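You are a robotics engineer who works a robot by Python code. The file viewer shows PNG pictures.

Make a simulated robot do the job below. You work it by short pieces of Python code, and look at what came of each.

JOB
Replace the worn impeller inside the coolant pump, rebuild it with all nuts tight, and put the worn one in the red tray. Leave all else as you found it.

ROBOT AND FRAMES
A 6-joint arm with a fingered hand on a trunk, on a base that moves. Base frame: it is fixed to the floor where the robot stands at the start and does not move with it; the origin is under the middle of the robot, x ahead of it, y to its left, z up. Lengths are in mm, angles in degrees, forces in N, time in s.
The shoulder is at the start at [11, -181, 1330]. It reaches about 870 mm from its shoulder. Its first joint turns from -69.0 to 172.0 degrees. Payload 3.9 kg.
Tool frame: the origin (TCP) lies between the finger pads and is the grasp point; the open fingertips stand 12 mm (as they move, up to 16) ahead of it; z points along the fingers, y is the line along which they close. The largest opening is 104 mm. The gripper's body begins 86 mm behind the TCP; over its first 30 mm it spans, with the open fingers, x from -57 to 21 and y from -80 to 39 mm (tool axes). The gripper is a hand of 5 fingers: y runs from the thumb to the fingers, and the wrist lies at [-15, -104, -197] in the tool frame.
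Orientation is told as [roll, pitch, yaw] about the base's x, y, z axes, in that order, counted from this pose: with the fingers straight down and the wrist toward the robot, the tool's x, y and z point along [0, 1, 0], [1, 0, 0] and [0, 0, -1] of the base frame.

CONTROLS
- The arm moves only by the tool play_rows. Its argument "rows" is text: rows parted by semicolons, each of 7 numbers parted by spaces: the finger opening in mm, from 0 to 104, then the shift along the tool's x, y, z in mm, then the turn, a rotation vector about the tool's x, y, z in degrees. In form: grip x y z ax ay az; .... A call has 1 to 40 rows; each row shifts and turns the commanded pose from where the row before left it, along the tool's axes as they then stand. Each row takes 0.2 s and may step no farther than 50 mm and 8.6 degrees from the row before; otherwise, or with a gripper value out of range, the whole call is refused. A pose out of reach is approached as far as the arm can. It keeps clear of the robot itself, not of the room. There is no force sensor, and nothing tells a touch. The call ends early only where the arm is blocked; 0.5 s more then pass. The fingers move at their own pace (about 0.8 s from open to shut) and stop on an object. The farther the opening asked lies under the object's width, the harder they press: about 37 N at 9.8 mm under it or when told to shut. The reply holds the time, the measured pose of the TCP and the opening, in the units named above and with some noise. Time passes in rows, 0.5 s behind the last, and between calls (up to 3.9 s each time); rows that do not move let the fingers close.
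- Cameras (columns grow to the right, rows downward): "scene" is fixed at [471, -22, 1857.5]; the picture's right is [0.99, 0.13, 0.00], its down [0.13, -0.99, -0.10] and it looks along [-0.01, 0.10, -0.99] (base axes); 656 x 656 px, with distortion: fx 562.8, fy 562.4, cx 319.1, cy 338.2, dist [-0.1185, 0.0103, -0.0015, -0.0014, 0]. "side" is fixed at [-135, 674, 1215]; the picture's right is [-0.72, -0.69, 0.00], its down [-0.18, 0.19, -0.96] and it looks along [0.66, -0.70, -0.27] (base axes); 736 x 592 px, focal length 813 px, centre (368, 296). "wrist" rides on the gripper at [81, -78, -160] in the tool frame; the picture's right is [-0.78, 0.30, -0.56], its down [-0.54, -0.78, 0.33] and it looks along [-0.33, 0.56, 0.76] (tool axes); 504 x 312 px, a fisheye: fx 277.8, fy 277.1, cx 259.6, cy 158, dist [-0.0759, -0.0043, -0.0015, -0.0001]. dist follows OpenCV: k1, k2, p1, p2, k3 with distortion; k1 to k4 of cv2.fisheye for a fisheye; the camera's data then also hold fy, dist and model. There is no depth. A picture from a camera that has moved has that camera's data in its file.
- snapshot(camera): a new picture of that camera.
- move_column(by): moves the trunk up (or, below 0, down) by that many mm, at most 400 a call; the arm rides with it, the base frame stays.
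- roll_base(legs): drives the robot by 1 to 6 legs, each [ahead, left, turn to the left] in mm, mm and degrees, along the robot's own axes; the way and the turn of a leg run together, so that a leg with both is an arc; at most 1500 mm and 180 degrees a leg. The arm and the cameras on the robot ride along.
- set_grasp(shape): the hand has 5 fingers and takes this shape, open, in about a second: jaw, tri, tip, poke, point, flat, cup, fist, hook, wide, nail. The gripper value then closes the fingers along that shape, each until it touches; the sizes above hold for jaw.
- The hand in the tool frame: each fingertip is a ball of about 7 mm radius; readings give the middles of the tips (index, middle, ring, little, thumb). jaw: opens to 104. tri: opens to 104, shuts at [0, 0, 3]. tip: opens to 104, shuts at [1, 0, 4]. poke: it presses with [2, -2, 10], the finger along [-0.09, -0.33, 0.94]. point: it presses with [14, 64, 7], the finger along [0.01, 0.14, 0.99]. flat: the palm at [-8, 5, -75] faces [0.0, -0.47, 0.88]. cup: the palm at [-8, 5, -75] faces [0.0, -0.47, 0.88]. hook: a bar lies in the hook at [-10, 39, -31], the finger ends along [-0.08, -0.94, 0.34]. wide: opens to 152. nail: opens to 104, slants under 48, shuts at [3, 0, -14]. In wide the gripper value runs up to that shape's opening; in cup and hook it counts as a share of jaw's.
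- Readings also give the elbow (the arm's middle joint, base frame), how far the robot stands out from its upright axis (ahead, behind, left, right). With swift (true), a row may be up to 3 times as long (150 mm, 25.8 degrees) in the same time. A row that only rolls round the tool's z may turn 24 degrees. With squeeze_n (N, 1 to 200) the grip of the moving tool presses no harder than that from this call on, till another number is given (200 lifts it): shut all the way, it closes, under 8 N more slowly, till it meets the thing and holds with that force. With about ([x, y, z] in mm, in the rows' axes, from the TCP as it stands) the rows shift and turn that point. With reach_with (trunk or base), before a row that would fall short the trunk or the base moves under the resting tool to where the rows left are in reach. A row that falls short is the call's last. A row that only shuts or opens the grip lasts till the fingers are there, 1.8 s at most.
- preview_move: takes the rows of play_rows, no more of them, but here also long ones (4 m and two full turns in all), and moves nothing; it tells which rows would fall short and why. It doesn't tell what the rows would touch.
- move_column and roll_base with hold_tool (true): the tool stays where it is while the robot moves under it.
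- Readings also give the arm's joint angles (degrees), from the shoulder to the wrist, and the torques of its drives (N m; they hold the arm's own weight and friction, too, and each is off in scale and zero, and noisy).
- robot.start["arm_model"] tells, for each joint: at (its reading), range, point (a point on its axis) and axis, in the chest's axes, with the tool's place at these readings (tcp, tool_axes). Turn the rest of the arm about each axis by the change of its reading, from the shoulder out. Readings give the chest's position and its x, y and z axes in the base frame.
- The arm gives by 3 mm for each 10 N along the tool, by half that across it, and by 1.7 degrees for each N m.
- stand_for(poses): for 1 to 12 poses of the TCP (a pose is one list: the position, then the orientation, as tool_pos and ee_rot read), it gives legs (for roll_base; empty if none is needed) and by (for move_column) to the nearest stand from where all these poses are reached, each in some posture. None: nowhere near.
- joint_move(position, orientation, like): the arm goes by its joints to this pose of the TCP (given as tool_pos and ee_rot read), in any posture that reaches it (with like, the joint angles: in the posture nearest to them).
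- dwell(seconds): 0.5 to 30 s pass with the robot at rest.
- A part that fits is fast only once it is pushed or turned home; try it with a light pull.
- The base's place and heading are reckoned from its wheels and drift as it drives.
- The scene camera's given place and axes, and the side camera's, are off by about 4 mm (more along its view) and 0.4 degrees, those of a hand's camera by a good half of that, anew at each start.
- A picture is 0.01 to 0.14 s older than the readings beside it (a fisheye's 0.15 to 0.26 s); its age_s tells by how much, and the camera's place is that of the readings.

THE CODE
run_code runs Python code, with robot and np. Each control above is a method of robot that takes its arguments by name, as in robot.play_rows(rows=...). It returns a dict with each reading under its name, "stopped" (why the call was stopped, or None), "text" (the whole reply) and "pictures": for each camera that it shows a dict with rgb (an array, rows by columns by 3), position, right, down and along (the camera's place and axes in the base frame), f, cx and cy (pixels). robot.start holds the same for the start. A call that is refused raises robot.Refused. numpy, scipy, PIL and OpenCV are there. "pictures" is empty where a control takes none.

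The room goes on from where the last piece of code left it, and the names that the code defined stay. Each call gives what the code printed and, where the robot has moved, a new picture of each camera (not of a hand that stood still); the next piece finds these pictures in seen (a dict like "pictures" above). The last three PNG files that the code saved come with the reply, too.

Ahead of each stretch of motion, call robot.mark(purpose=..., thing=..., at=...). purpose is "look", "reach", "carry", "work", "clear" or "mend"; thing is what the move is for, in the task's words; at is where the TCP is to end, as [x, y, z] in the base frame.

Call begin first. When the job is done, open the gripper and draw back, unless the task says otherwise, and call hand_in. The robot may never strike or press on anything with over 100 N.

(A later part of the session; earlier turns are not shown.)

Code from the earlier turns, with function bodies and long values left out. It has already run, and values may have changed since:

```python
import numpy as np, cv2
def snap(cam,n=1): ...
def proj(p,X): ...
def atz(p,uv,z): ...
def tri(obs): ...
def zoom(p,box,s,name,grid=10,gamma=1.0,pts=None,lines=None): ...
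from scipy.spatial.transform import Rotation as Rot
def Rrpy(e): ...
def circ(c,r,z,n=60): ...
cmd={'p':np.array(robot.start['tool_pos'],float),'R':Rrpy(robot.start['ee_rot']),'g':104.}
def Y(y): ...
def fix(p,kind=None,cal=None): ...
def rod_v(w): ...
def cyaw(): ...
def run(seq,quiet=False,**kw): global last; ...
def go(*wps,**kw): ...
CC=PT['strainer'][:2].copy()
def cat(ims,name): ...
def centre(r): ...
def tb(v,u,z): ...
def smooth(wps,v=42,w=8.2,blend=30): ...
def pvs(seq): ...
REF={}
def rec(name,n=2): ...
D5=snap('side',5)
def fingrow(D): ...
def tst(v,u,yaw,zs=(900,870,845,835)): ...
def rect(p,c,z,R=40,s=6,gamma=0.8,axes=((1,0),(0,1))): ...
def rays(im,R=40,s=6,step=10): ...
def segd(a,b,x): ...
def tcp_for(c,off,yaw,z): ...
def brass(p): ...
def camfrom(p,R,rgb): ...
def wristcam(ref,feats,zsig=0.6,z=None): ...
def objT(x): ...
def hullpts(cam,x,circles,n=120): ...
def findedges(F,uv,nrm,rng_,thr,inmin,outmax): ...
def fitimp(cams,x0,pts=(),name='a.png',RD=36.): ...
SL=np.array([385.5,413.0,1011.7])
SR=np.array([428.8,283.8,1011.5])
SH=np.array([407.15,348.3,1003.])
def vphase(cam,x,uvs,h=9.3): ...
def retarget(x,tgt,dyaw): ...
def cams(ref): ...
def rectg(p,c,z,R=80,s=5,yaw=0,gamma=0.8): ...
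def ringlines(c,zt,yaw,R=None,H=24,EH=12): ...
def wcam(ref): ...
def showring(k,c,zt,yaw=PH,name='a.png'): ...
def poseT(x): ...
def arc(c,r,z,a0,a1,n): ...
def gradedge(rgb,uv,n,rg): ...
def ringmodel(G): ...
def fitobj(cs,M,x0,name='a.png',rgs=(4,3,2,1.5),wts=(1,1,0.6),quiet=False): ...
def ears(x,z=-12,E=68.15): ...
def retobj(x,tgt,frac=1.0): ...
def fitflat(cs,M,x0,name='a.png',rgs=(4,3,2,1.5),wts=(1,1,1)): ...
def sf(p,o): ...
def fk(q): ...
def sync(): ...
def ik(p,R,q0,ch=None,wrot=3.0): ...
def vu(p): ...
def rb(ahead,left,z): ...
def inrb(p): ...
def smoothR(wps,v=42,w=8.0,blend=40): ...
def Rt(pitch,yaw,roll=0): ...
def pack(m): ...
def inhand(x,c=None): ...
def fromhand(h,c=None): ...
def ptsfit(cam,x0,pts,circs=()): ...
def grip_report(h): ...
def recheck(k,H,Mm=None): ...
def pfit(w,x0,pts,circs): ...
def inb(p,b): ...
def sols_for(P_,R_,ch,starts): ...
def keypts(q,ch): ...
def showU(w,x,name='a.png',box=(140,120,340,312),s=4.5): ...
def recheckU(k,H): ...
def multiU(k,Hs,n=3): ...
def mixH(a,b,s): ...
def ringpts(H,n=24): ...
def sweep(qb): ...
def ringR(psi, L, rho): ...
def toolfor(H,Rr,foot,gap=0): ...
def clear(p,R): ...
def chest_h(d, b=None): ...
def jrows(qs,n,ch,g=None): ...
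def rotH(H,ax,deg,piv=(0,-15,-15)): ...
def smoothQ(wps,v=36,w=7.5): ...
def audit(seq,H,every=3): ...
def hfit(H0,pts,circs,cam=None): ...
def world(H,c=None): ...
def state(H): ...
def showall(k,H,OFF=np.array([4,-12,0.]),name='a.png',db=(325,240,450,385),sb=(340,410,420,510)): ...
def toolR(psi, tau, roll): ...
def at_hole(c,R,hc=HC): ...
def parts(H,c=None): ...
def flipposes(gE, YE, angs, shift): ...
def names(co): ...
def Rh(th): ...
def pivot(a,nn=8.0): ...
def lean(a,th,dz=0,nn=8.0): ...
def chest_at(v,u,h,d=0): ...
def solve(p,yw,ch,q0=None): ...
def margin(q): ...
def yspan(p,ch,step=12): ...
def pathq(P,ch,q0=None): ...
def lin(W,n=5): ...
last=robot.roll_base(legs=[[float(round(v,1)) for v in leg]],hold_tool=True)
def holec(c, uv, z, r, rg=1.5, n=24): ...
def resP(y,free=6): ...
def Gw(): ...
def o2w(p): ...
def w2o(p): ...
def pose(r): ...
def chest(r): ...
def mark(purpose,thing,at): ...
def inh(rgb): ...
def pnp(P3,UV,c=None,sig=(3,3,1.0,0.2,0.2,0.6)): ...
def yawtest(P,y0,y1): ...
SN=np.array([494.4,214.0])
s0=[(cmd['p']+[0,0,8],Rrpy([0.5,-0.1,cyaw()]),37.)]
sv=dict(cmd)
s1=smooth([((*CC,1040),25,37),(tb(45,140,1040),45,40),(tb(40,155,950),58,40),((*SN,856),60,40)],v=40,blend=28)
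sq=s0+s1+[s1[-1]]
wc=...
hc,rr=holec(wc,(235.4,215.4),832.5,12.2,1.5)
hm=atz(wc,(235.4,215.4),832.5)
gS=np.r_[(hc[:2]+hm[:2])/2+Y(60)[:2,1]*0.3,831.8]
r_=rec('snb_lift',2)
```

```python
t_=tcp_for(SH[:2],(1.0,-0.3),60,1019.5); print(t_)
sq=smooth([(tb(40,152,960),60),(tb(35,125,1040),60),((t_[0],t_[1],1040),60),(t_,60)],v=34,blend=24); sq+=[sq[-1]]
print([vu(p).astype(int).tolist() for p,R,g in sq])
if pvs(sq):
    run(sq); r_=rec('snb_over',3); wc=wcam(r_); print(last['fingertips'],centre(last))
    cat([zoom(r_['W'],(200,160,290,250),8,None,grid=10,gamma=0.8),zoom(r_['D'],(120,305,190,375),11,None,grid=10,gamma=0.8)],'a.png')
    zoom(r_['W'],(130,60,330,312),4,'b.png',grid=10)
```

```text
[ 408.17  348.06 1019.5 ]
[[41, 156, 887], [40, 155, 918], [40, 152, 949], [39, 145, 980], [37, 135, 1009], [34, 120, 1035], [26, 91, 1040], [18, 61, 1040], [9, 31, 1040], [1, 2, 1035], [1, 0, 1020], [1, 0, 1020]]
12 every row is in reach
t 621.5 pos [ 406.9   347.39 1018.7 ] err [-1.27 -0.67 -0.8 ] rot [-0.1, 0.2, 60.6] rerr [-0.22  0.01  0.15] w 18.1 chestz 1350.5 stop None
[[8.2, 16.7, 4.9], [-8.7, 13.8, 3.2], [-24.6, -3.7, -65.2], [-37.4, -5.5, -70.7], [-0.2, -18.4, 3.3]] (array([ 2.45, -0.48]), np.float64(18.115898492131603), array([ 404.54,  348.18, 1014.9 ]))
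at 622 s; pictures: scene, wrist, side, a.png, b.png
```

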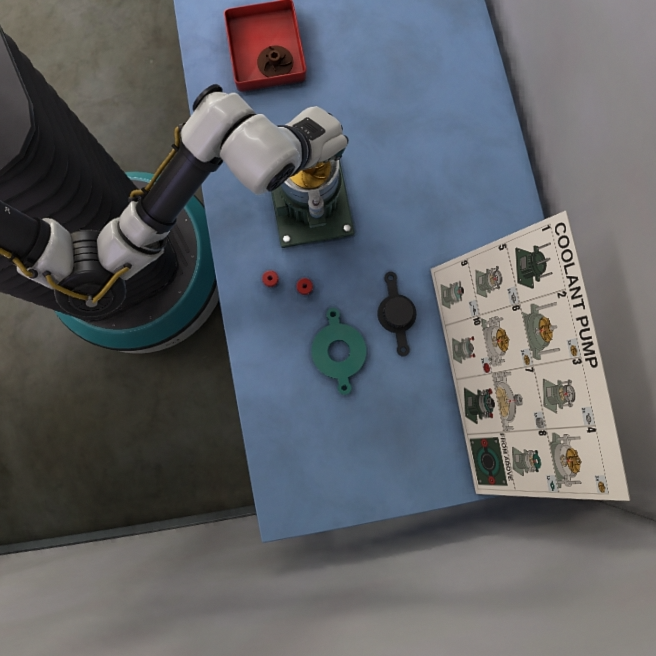

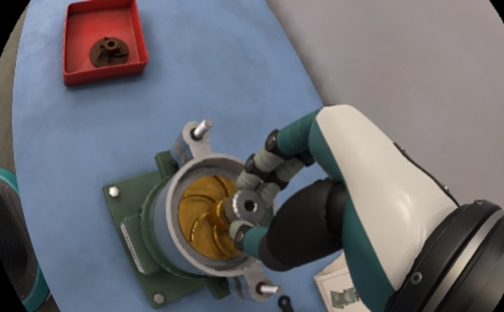

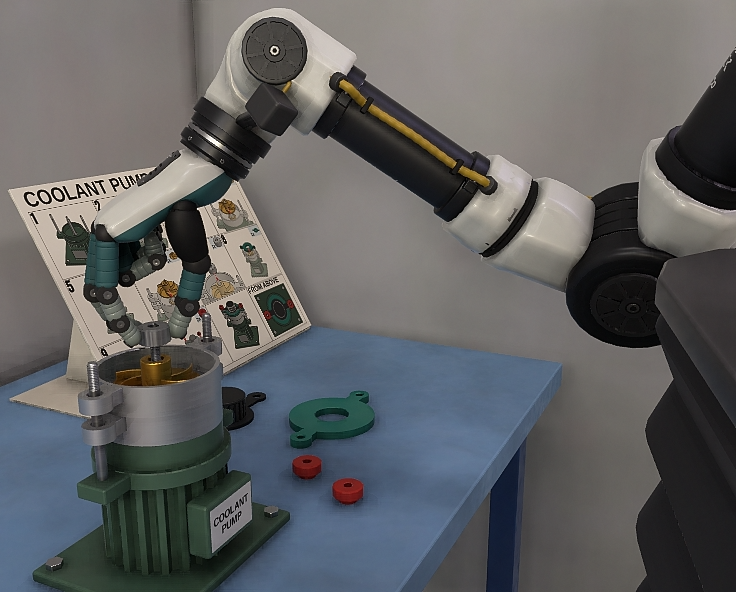

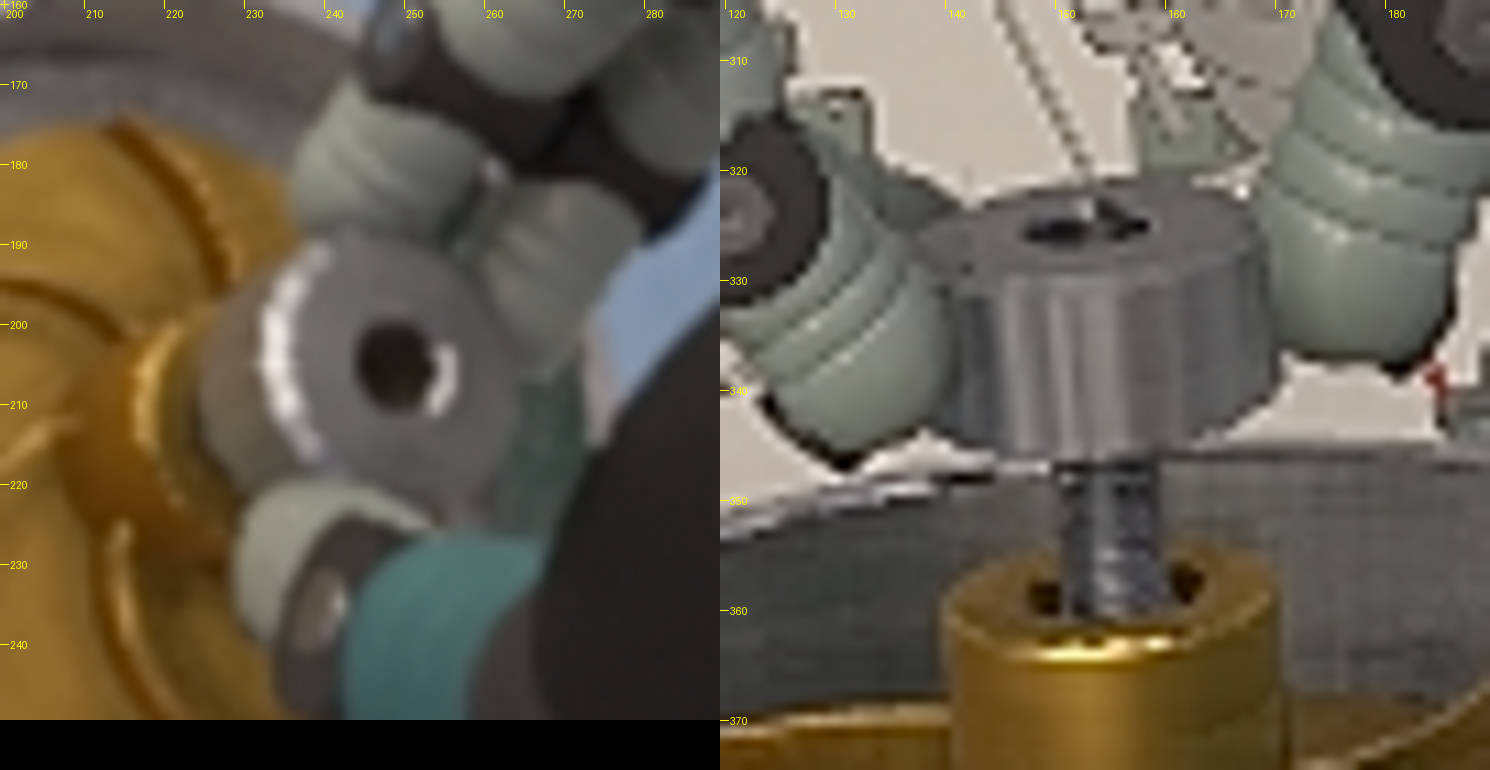

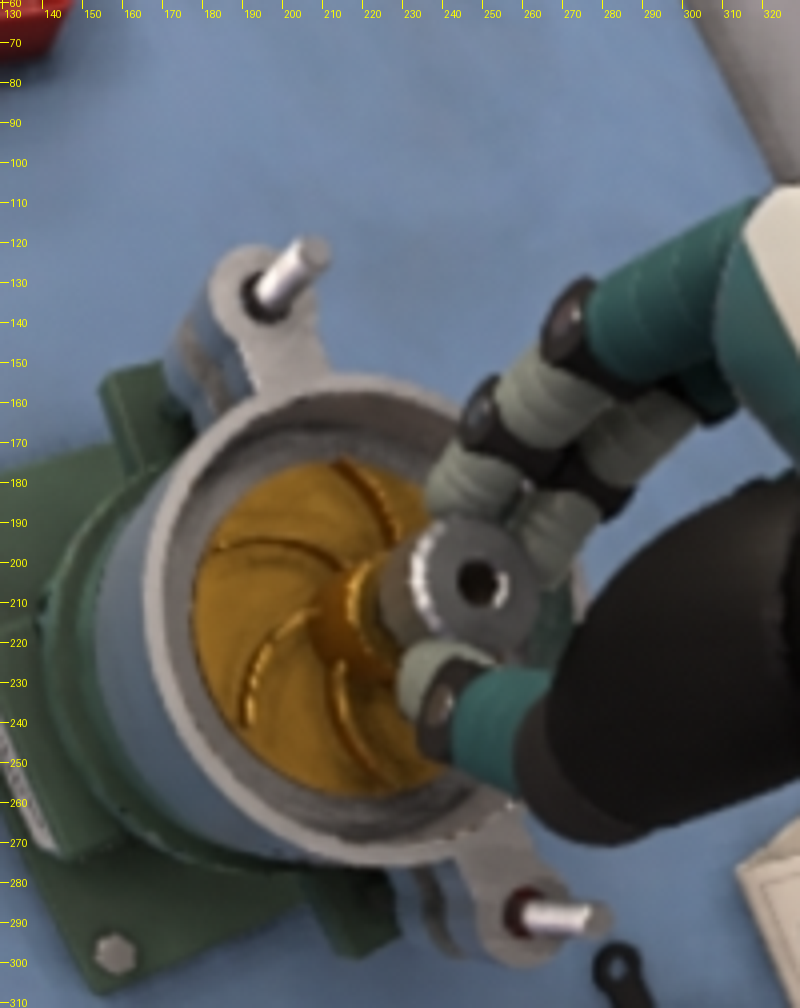

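```python
P3b=np.array([SL,SR,[329.1,398.3,836],[375.83,262.32,836]]); 
zoom(r_['W'],(95,100,305,312),5,'b.png',grid=10)
y=pnp(P3b,np.array([(208.0,122.8),(278.5,288.5),(113.6,191.3),(158.3,297.7)]))
def wfix(ref,y): c=ref['cmd']; return camfrom(c['p']+y[:3],Rot.from_rotvec(np.radians(y[3:6])).as_matrix()@c['R'],ref['W']['rgb'])
wc=wfix(r_,y); Dx=fix(r_['D'])
print(tri([(wc,(249.2,205.2)),(Dx,(152.7,325.0))]))
print('axis in side',proj(Dx,np.array([[*SH[:2],z] for z in (993,1003,1007,1020)])))
def shownut(cs,c,R_=12.8,H=13,tilt=(0,0),name='a.png',boxes=((205,170,285,250),(125,310,185,370)),extra=()):
    Rn=rod_v(np.radians([*tilt,0])); ims=[]
    for cam,b in zip(cs,boxes):
        L=[proj(cam,np.array(c)+circ((0,0),r,z)@Rn.T) for r,z in ((R_,0),(R_,-H),(4.2,0))]+[proj(cam,e) for e in extra]
        ims.append(zoom(cam,b,760/(b[2]-b[0]),None,grid=10,gamma=0.8,lines=L))
    cat(ims,name)
tt=tri([(wc,(249.2,205.2)),(Dx,(152.7,325.0))]); tt=tt[0] if isinstance(tt,tuple) else tt
shownut([wc,Dx],tt,extra=[circ(SH,11.7,993),circ(SH,3.6,1003)])
```

```text
pnp [-0.29 -0.51  0.49  0.05  0.09 -0.1 ] res [ 0.6 -0.3 -0.4  0.2 -0.9  0.1  0.6 -0.1] sd [0.34 0.27 0.47 0.14 0.13 0.19]
(array([ 407.46,  348.63, 1019.91]), [array([-0.2,  0.2]), array([-0.3, -0. ])])
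axis in side [[155.35 357.12]
 [154.49 345.24]
 [154.15 340.47]
 [153.02 324.83]]
at 622 s; pictures: b.png, a.png
```

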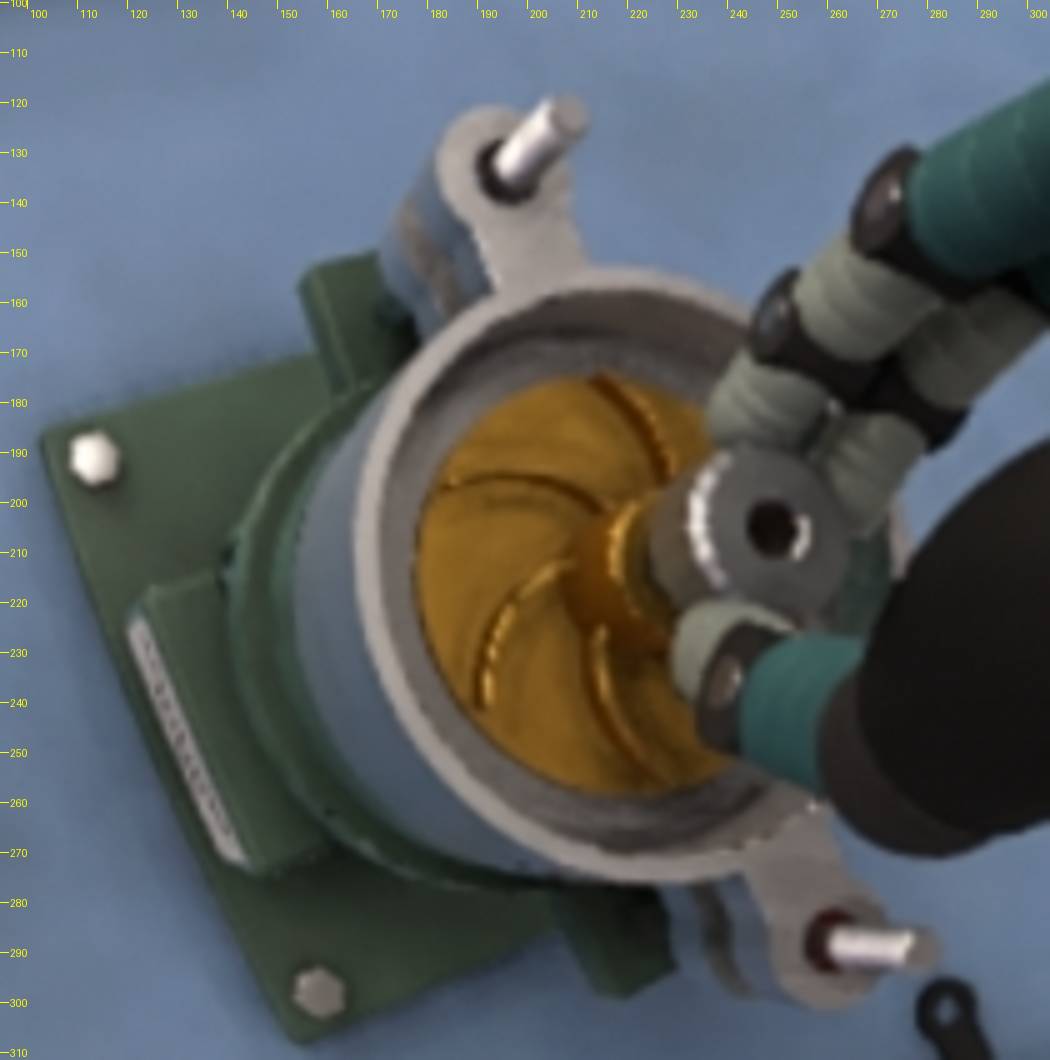

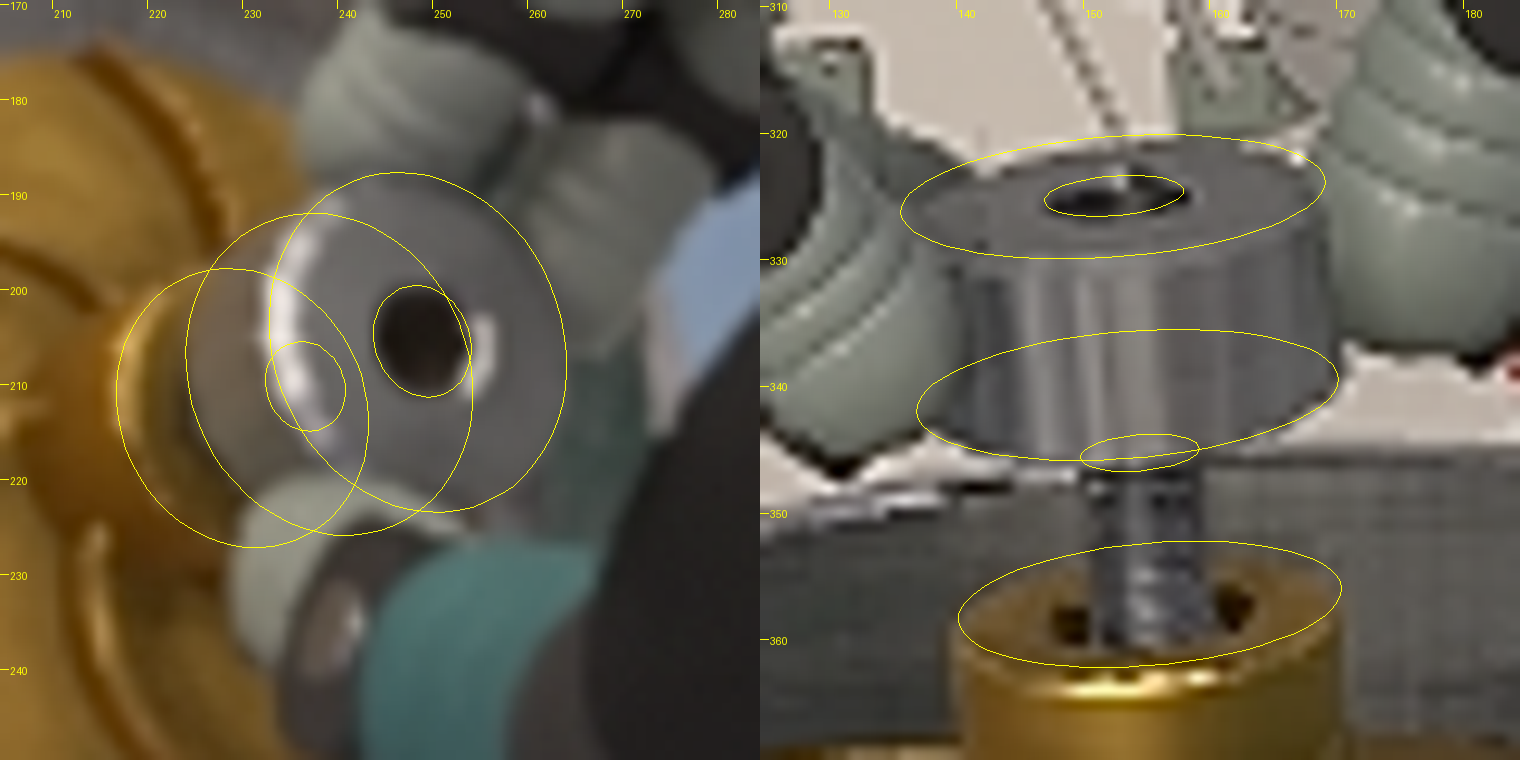

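```python
mark('carry','shaft nut',cmd['p']+[0,0,-9])
go((cmd['p']+[-0.15,-0.1,-9.0],None,None,2.3),(None,))
r_=rec('snb_on',3); print(last['fingertips'],last['joint torques'])
Dx=fix(r_['D']); wc=wcam(r_)
shownut([wc,Dx],[*SH[:2],1011],extra=[circ(SH,11.7,993)],boxes=((205,170,285,250),(125,315,185,375)))
```

```text
t 622.7 pos [ 408.49  346.48 1009.4 ] err [ 0.48 -1.48 -1.1 ] rot [-0.1, 0.2, 60.6] rerr [-0.22  0.01  0.15] w 18.1 chestz 1350.5 stop None
[[8.2, 16.7, 4.9], [-8.7, 13.8, 3.2], [-24.6, -3.7, -65.2], [-37.4, -5.5, -70.7], [-0.2, -18.4, 3.3]] [11.33, 6.66, 0.4, 6.63, -0.31, 0.86, 0.09]
at 623 s; pictures: scene, wrist, side, a.png
```

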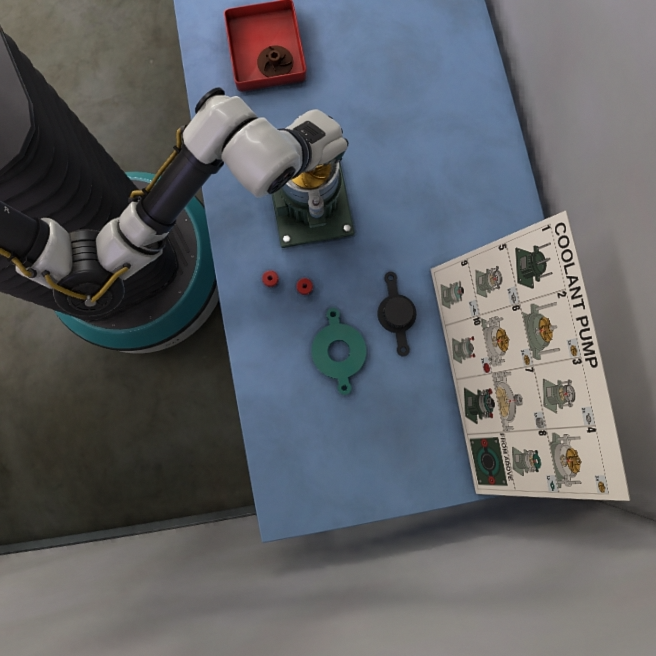

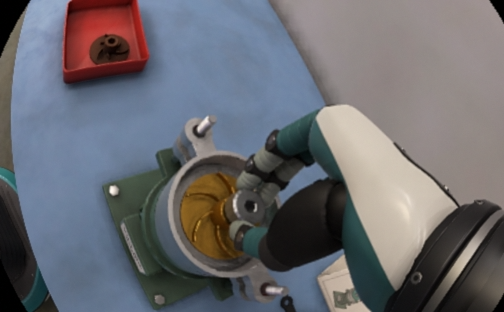

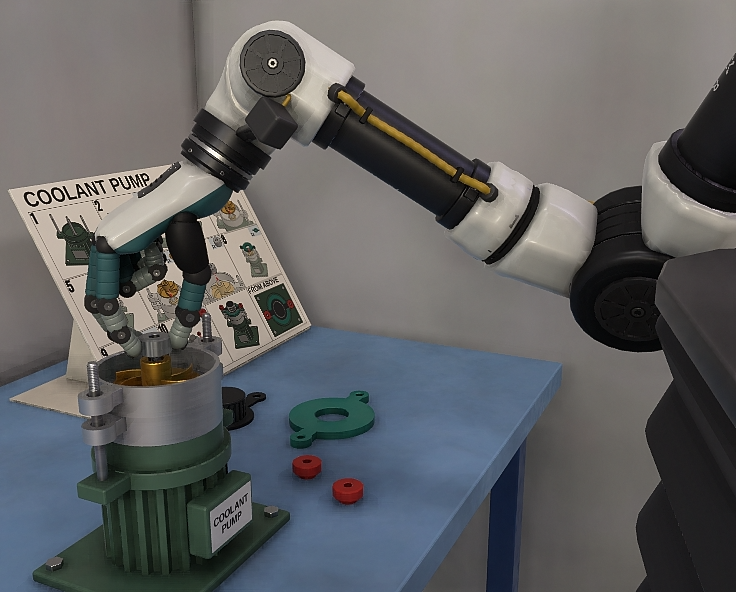

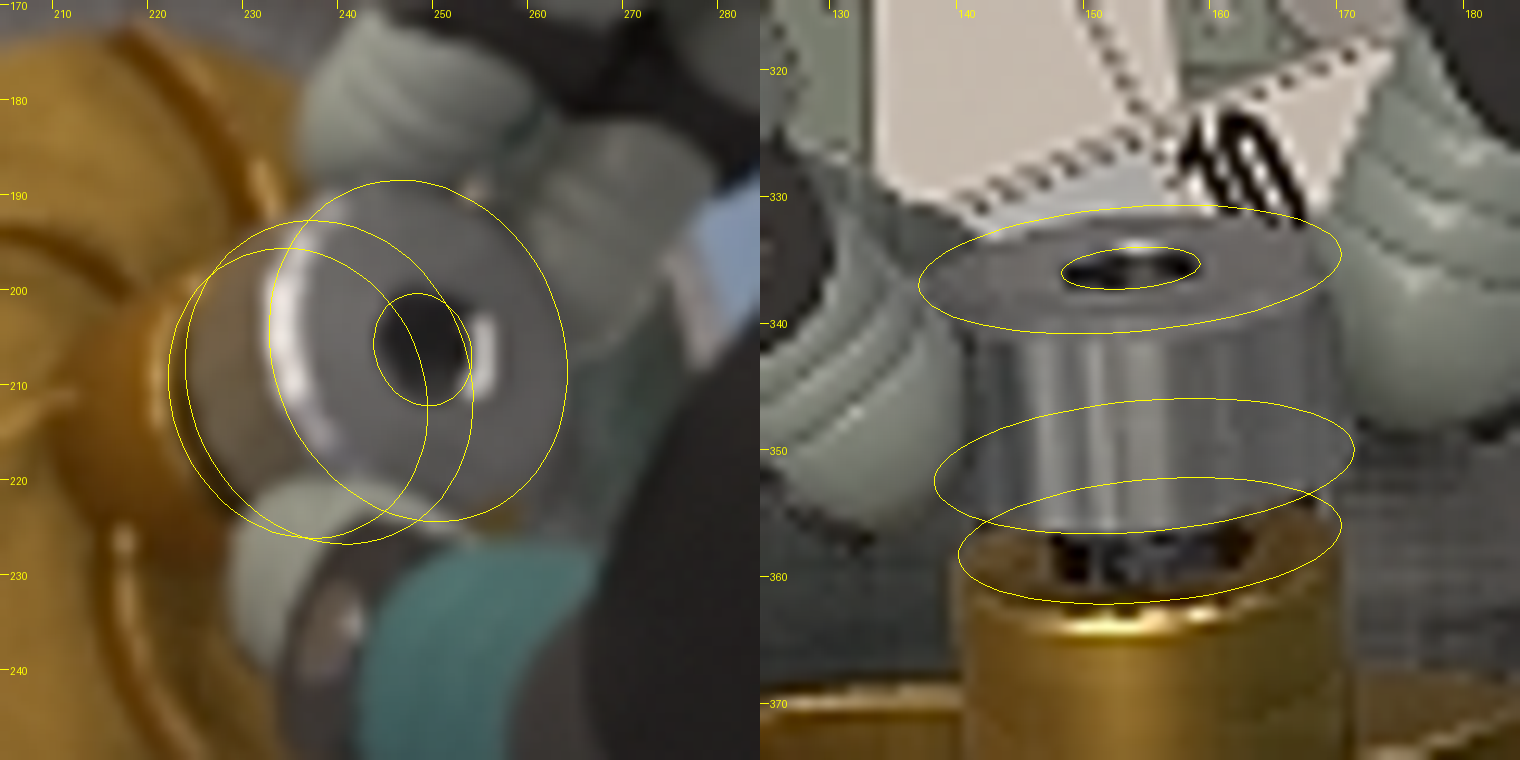

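```python
def toprow(D,u0=152,u1=158,v0=326,v1=342):
    a=D['rgb'][v0:v1,u0:u1].astype(float).mean((1,2)); return np.round(a).astype(int)
def bore(D,u0=150,u1=159,v0=331,v1=346):
    a=D['rgb'][v0:v1,u0:u1].astype(float).mean(2).mean(1); i=np.argmin(a[2:-2])+2; base=min(a[i+2],np.median(a[i+2:i+4])); w_=np.clip(base-a[i-2:i+3],0,None); return round(v0+(w_*np.arange(i-2,i+3)).sum()/w_.sum(),2)
print('tight',bore(REF['sn_hover']['D'],153,159),bore(D5,153,159),bore(D5),'now',bore(r_['D']),bore(r_['D'],153,159))
z0=cmd['p'][2]; ys=np.r_[np.linspace(60,-58,16)[1:]]
sq=[(tcp_for(SH[:2],(0.9,0.1),y_,z0-0.6-(60-y_)/360*1.25),Y(y_),10.) for y_ in ys]
mark('work','shaft nut',sq[-1][0])
run(sq,squeeze_n=16); r_=rec('snb_1',3); print(last['fingertips'],last['joint torques'],centre(last))
cat([zoom(r_['D'],(125,315,185,375),11,None,grid=10,gamma=0.8),zoom(REF['sn_grip']['D'],(125,315,185,375),11,None,grid=10,gamma=0.8),zoom(r_['W'],(205,170,285,250),7,None,grid=10)],'a.png')
```

```text
tight 341.42 341.42 341.94 now 335.9 335.46
t 626.0 pos [ 405.8  347.2 1007.6] err [-0.54 -0.71 -1.89] rot [0.3, -0.6, -57.8] rerr [-0.35 -0.57 -0.25] w 17.6 chestz 1350.7 stop None
[[8.4, 15.5, 4.3], [-9.1, 13.7, 4.1], [-24.6, -3.7, -65.2], [-37.4, -5.5, -70.7], [-0.2, -18.4, 3.3]] [16.14, -0.65, 0.51, 6.4, -1.14, 0.87, 0.25] (array([ 1.23, -0.72]), np.float64(17.736538883737676), array([ 406.5 ,  348.43, 1003.7 ]))
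at 626 s; pictures: scene, wrist, side, a.png
```

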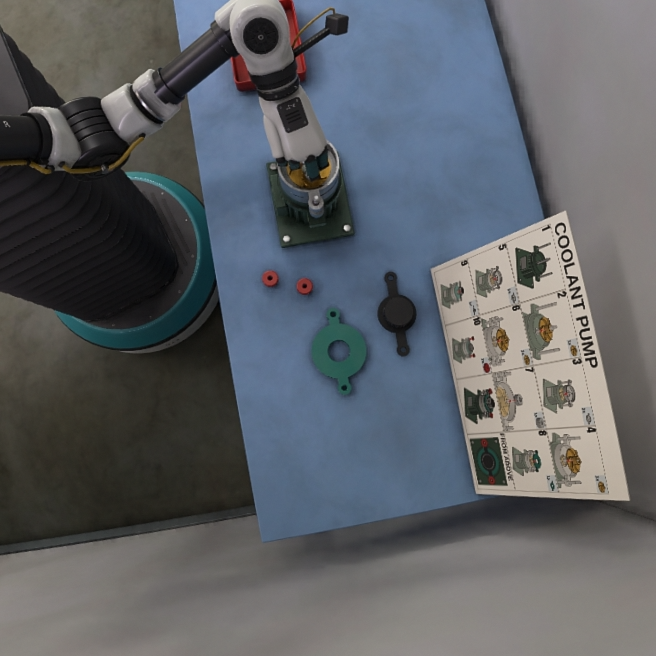

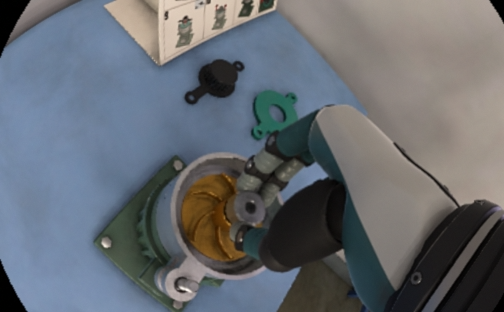

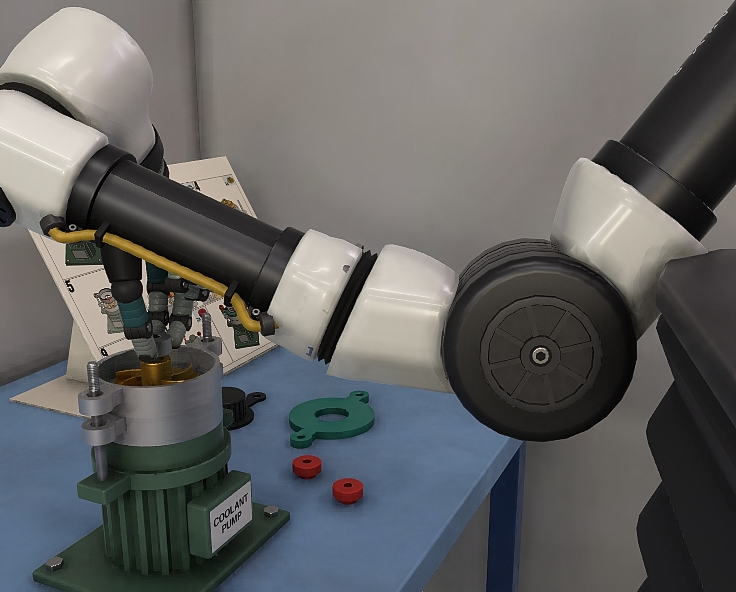

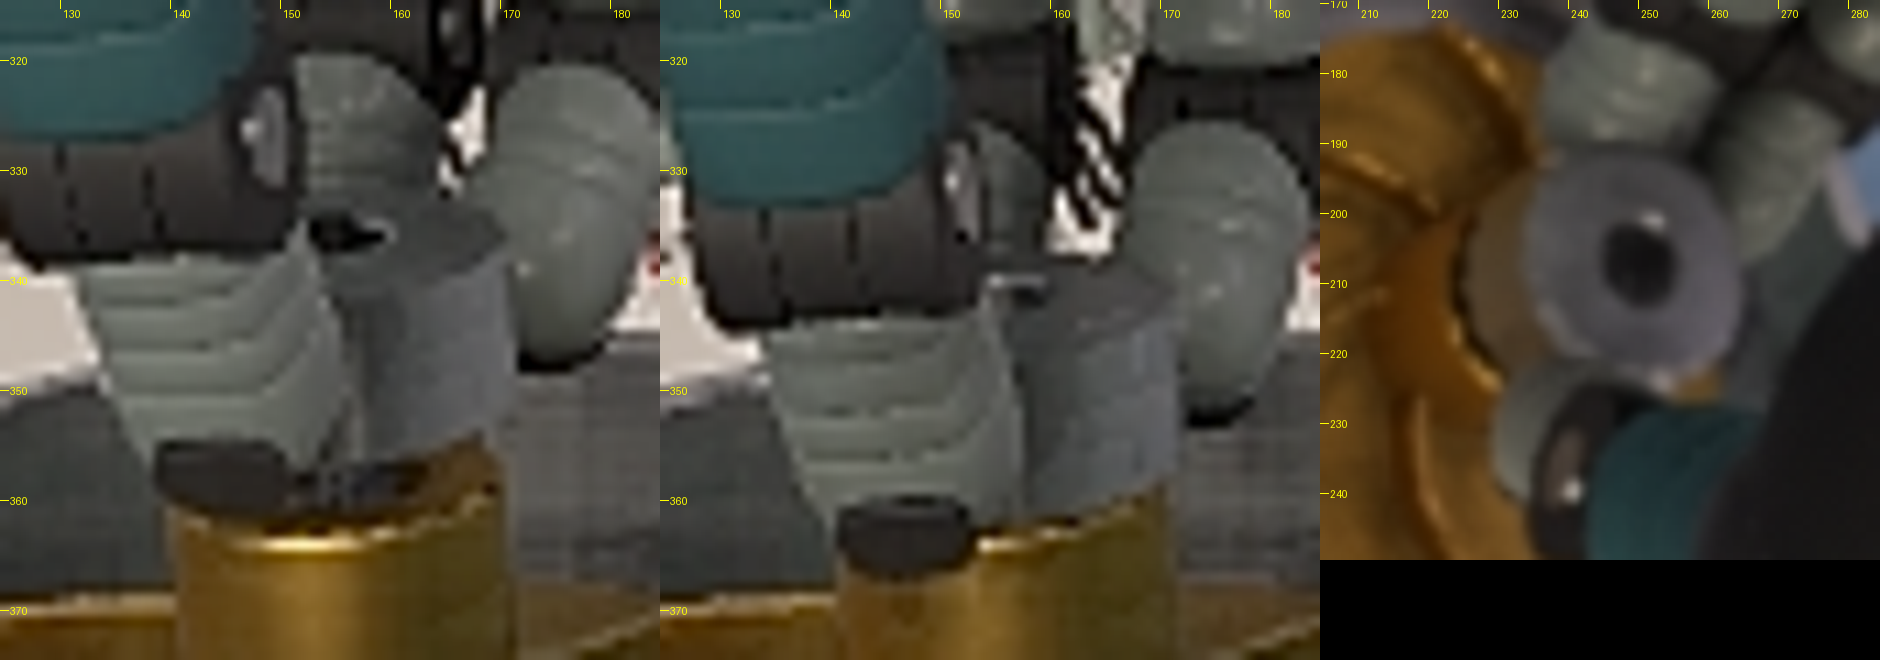

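```python
def nutrow(D,u0=161,u1=167,v0=349,v1=366):
    a=D['rgb'][v0:v1,u0:u1].astype(float); m=(a[...,0]-a[...,2]).mean(1); i=np.argmax(m>12); lo=m[max(i-4,0):i-1].mean(); hi=m[i+1:i+3].mean()
    return round(v0+i+1-0.5-np.clip((m[i-2:i+1]-lo)/(hi-lo),0,1).sum(),2)
print('tight',nutrow(REF['sn_grip']['D']),nutrow(REF['sn_hover']['D']),'on',nutrow(REF['snb_on']['D']),'now',nutrow(r_['D']))
def dostroke(c,z,y0,y1,sqz,g=35,pitch=1.25,w=16,off=(0.3,-0.2),press=0.0):
    ym=(y0+y1)/2; P=tcp_for(c,off,ym,z)
    wps=[(None,None,g),(P,cyaw()+8,None),(None,y0,None,None,19.2),(None,None,None),(None,None,10),(P-[0,0,press+pitch*(y0-y1)/360],y0-8,None),(None,y1,None,None,w)]
    return go(*wps,quiet=True,squeeze_n=sqz)
def report(tag,f):
    D=snap('side',2); c=centre(last); print(tag,'t',last['time'],'row',f(D),'z',last['tool_pos'][2],'w',last['width'],'ctr',np.round(c[0],1),round(c[1],1),'yaw',last['ee_rot'],'tau',last['joint torques'][3:]); return D
mark('work','shaft nut',[*SH[:2],1004.3])
zs=1009.2; Ds=[]
for i in range(2):
    dostroke(SH[:2],zs,122,-58,18); Ds.append(report(i,nutrow)); zs-=0.625
cat([zoom(D,(125,315,185,375),11,None,grid=10,gamma=0.8) for D in Ds],'a.png')
```

```text
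tight 360.66 360.74 on 354.57 now 355.29
0 t 633.1 row 355.74 z 1008.4 w 15.5 ctr [ 0.4 -0.5] 17.1 yaw [0.3, -0.2, -57.9] tau [6.78, -1.62, 1.35, 0.34]
1 t 640.2 row 356.5 z 1008.1 w 15.5 ctr [ 0.8 -0.9] 17.3 yaw [0.7, -0.2, -57.8] tau [6.89, -1.41, 1.3, 0.27]
at 640 s; pictures: scene, wrist, side, a.png
```

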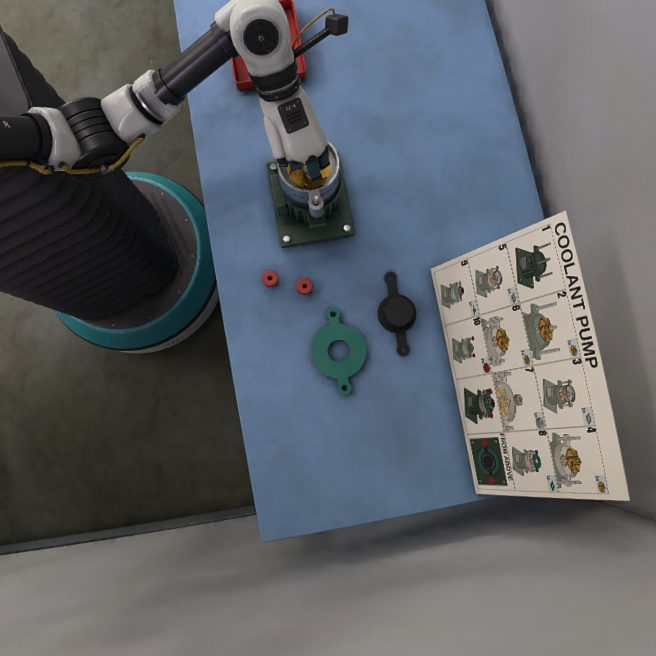

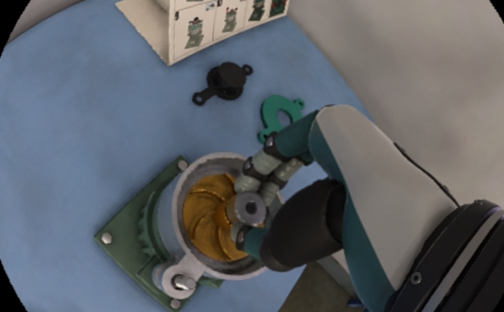

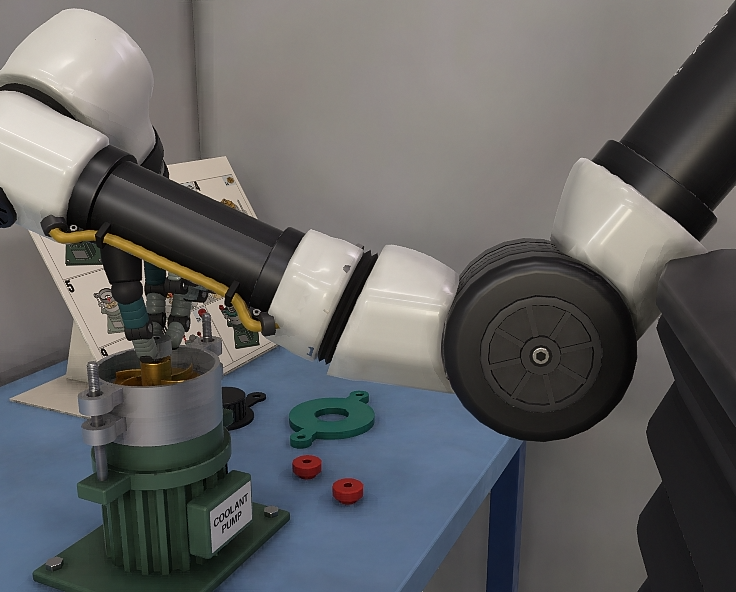

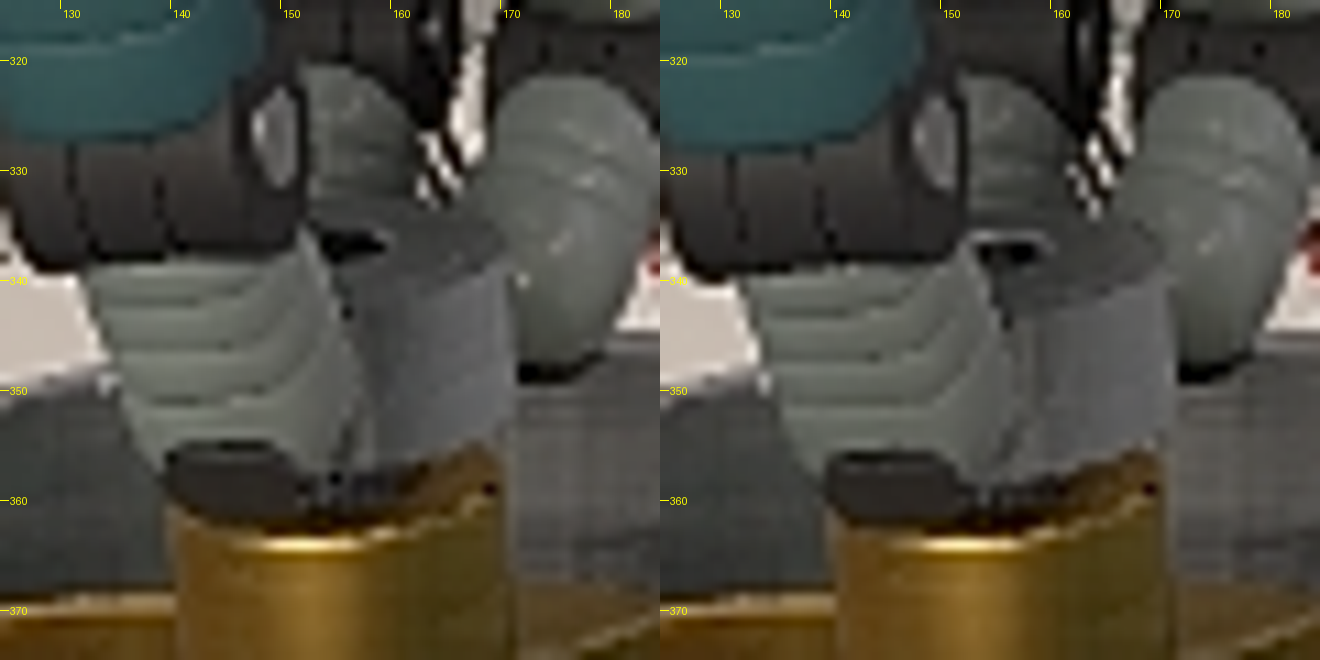

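```python
for i in range(4):
    dostroke(SH[:2],zs,122,-58,20); Ds.append(report(i,nutrow)); zs-=0.625
print(zs)
cat([zoom(D,(135,325,185,375),9,None,grid=10,gamma=0.8) for D in Ds[-3:]+[REF['sn_grip']['D']]],'a.png')
```

```text
0 t 647.4 row 357.3 z 1007.6 w 14.5 ctr [ 0.1 -0.6] 17.4 yaw [0.3, -0.2, -57.9] tau [6.52, -1.56, 1.36, 0.37]
1 t 654.5 row 358.5 z 1006.9 w 15.3 ctr [ 0.4 -1.1] 17.6 yaw [0.7, -0.3, -58.2] tau [7.33, -1.75, 1.91, 0.49]
2 t 661.7 row 359.63 z 1006.5 w 14.5 ctr [ 1.4 -1.4] 17.4 yaw [0.4, -0.4, -58.2] tau [7.47, -1.61, 1.89, 0.45]
3 t 669.2 row 360.86 z 1006.6 w 15.7 ctr [ 0.2 -0.4] 16.9 yaw [0.7, -0.3, -58.1] tau [7.24, -1.71, 1.09, 0.23]
1005.45
at 669 s; pictures: scene, wrist, side, a.png
```

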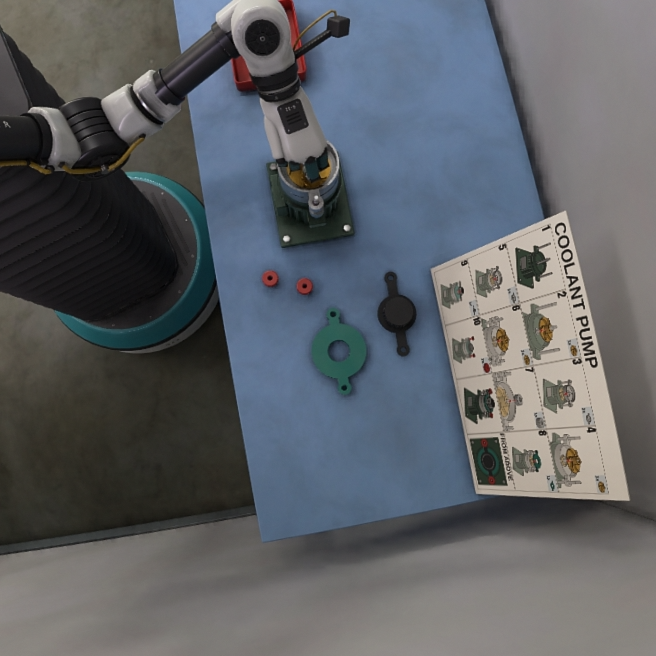

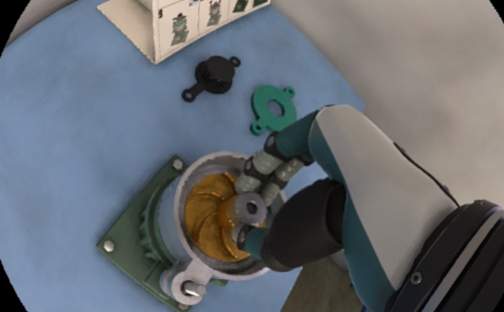

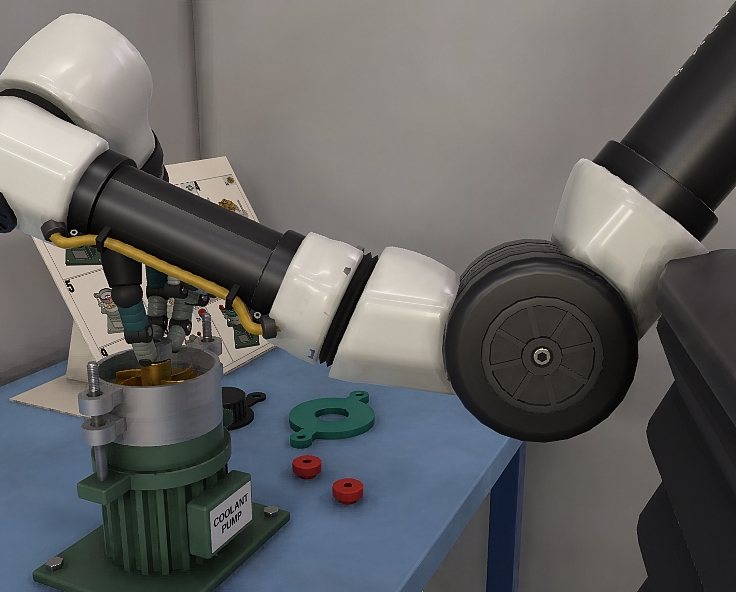

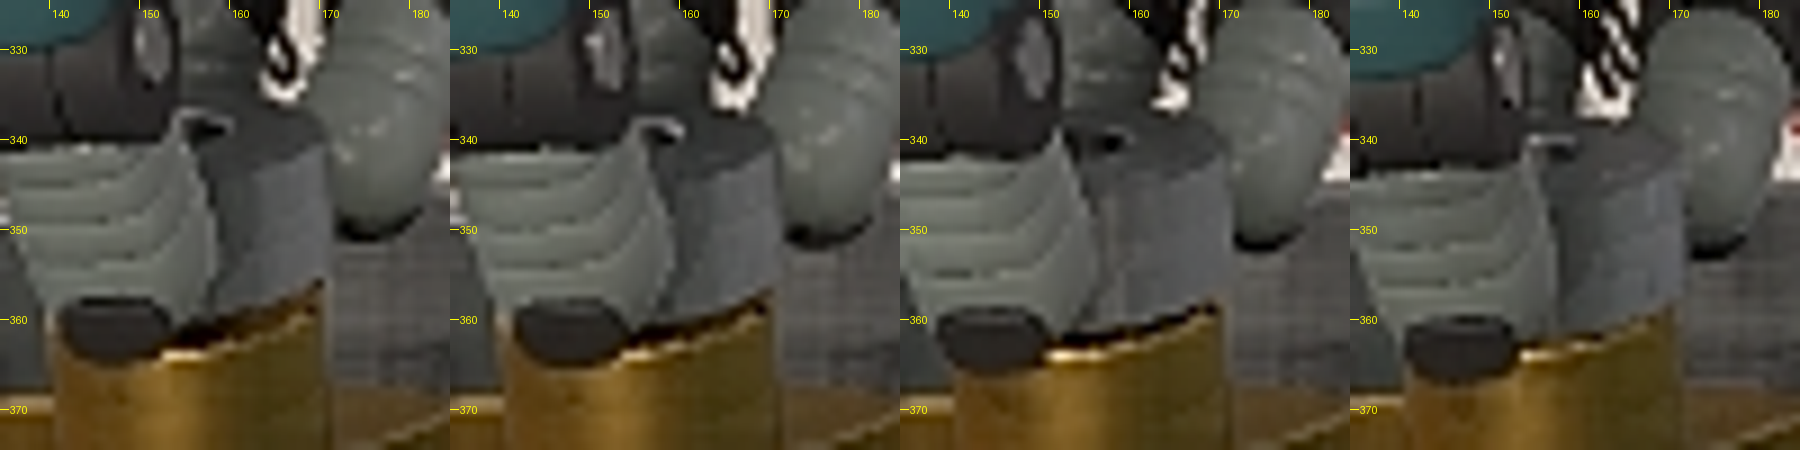

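```python
def nutrow(D,u0=160,u1=167,v0=350,v1=367):
    a=D['rgb'][v0:v1,u0:u1,2].astype(float); o=[]
    for k in range(a.shape[1]):
        m=a[:,k]; hi=m[:3].mean(); i=np.argmax(m<hi*0.6); hi=m[max(i-4,0):i-1].mean(); lo=m[i+1:i+3].min()
        o.append(v0+i-2-0.5+np.clip((m[i-2:i+2]-lo)/(hi-lo),0,1.1).sum())
    return round(np.mean(o),2)
print('tight',nutrow(REF['sn_grip']['D']),nutrow(REF['sn_hover']['D']),nutrow(D5),[nutrow(D) for D in Ds])
dostroke(SH[:2],1005.0,122,-58,33,w=14); Ds.append(report('7',nutrow))
cat([zoom(D,(135,325,185,375),12,None,grid=10,gamma=0.8) for D in Ds[-2:]+[REF['sn_grip']['D']]],'a.png')
```

```text
tight 361.69 361.57 356.53 [np.float64(356.48), np.float64(357.16), np.float64(357.93), np.float64(358.78), np.float64(359.53), np.float64(360.15)]
7 t 676.8 row 361.03 z 1003.6 w 15.1 ctr [-0.2 -0.7] 16.7 yaw [0.4, 0.0, -58.0] tau [6.88, -1.83, 1.3, 0.38]
at 677 s; pictures: scene, wrist, side, a.png
```

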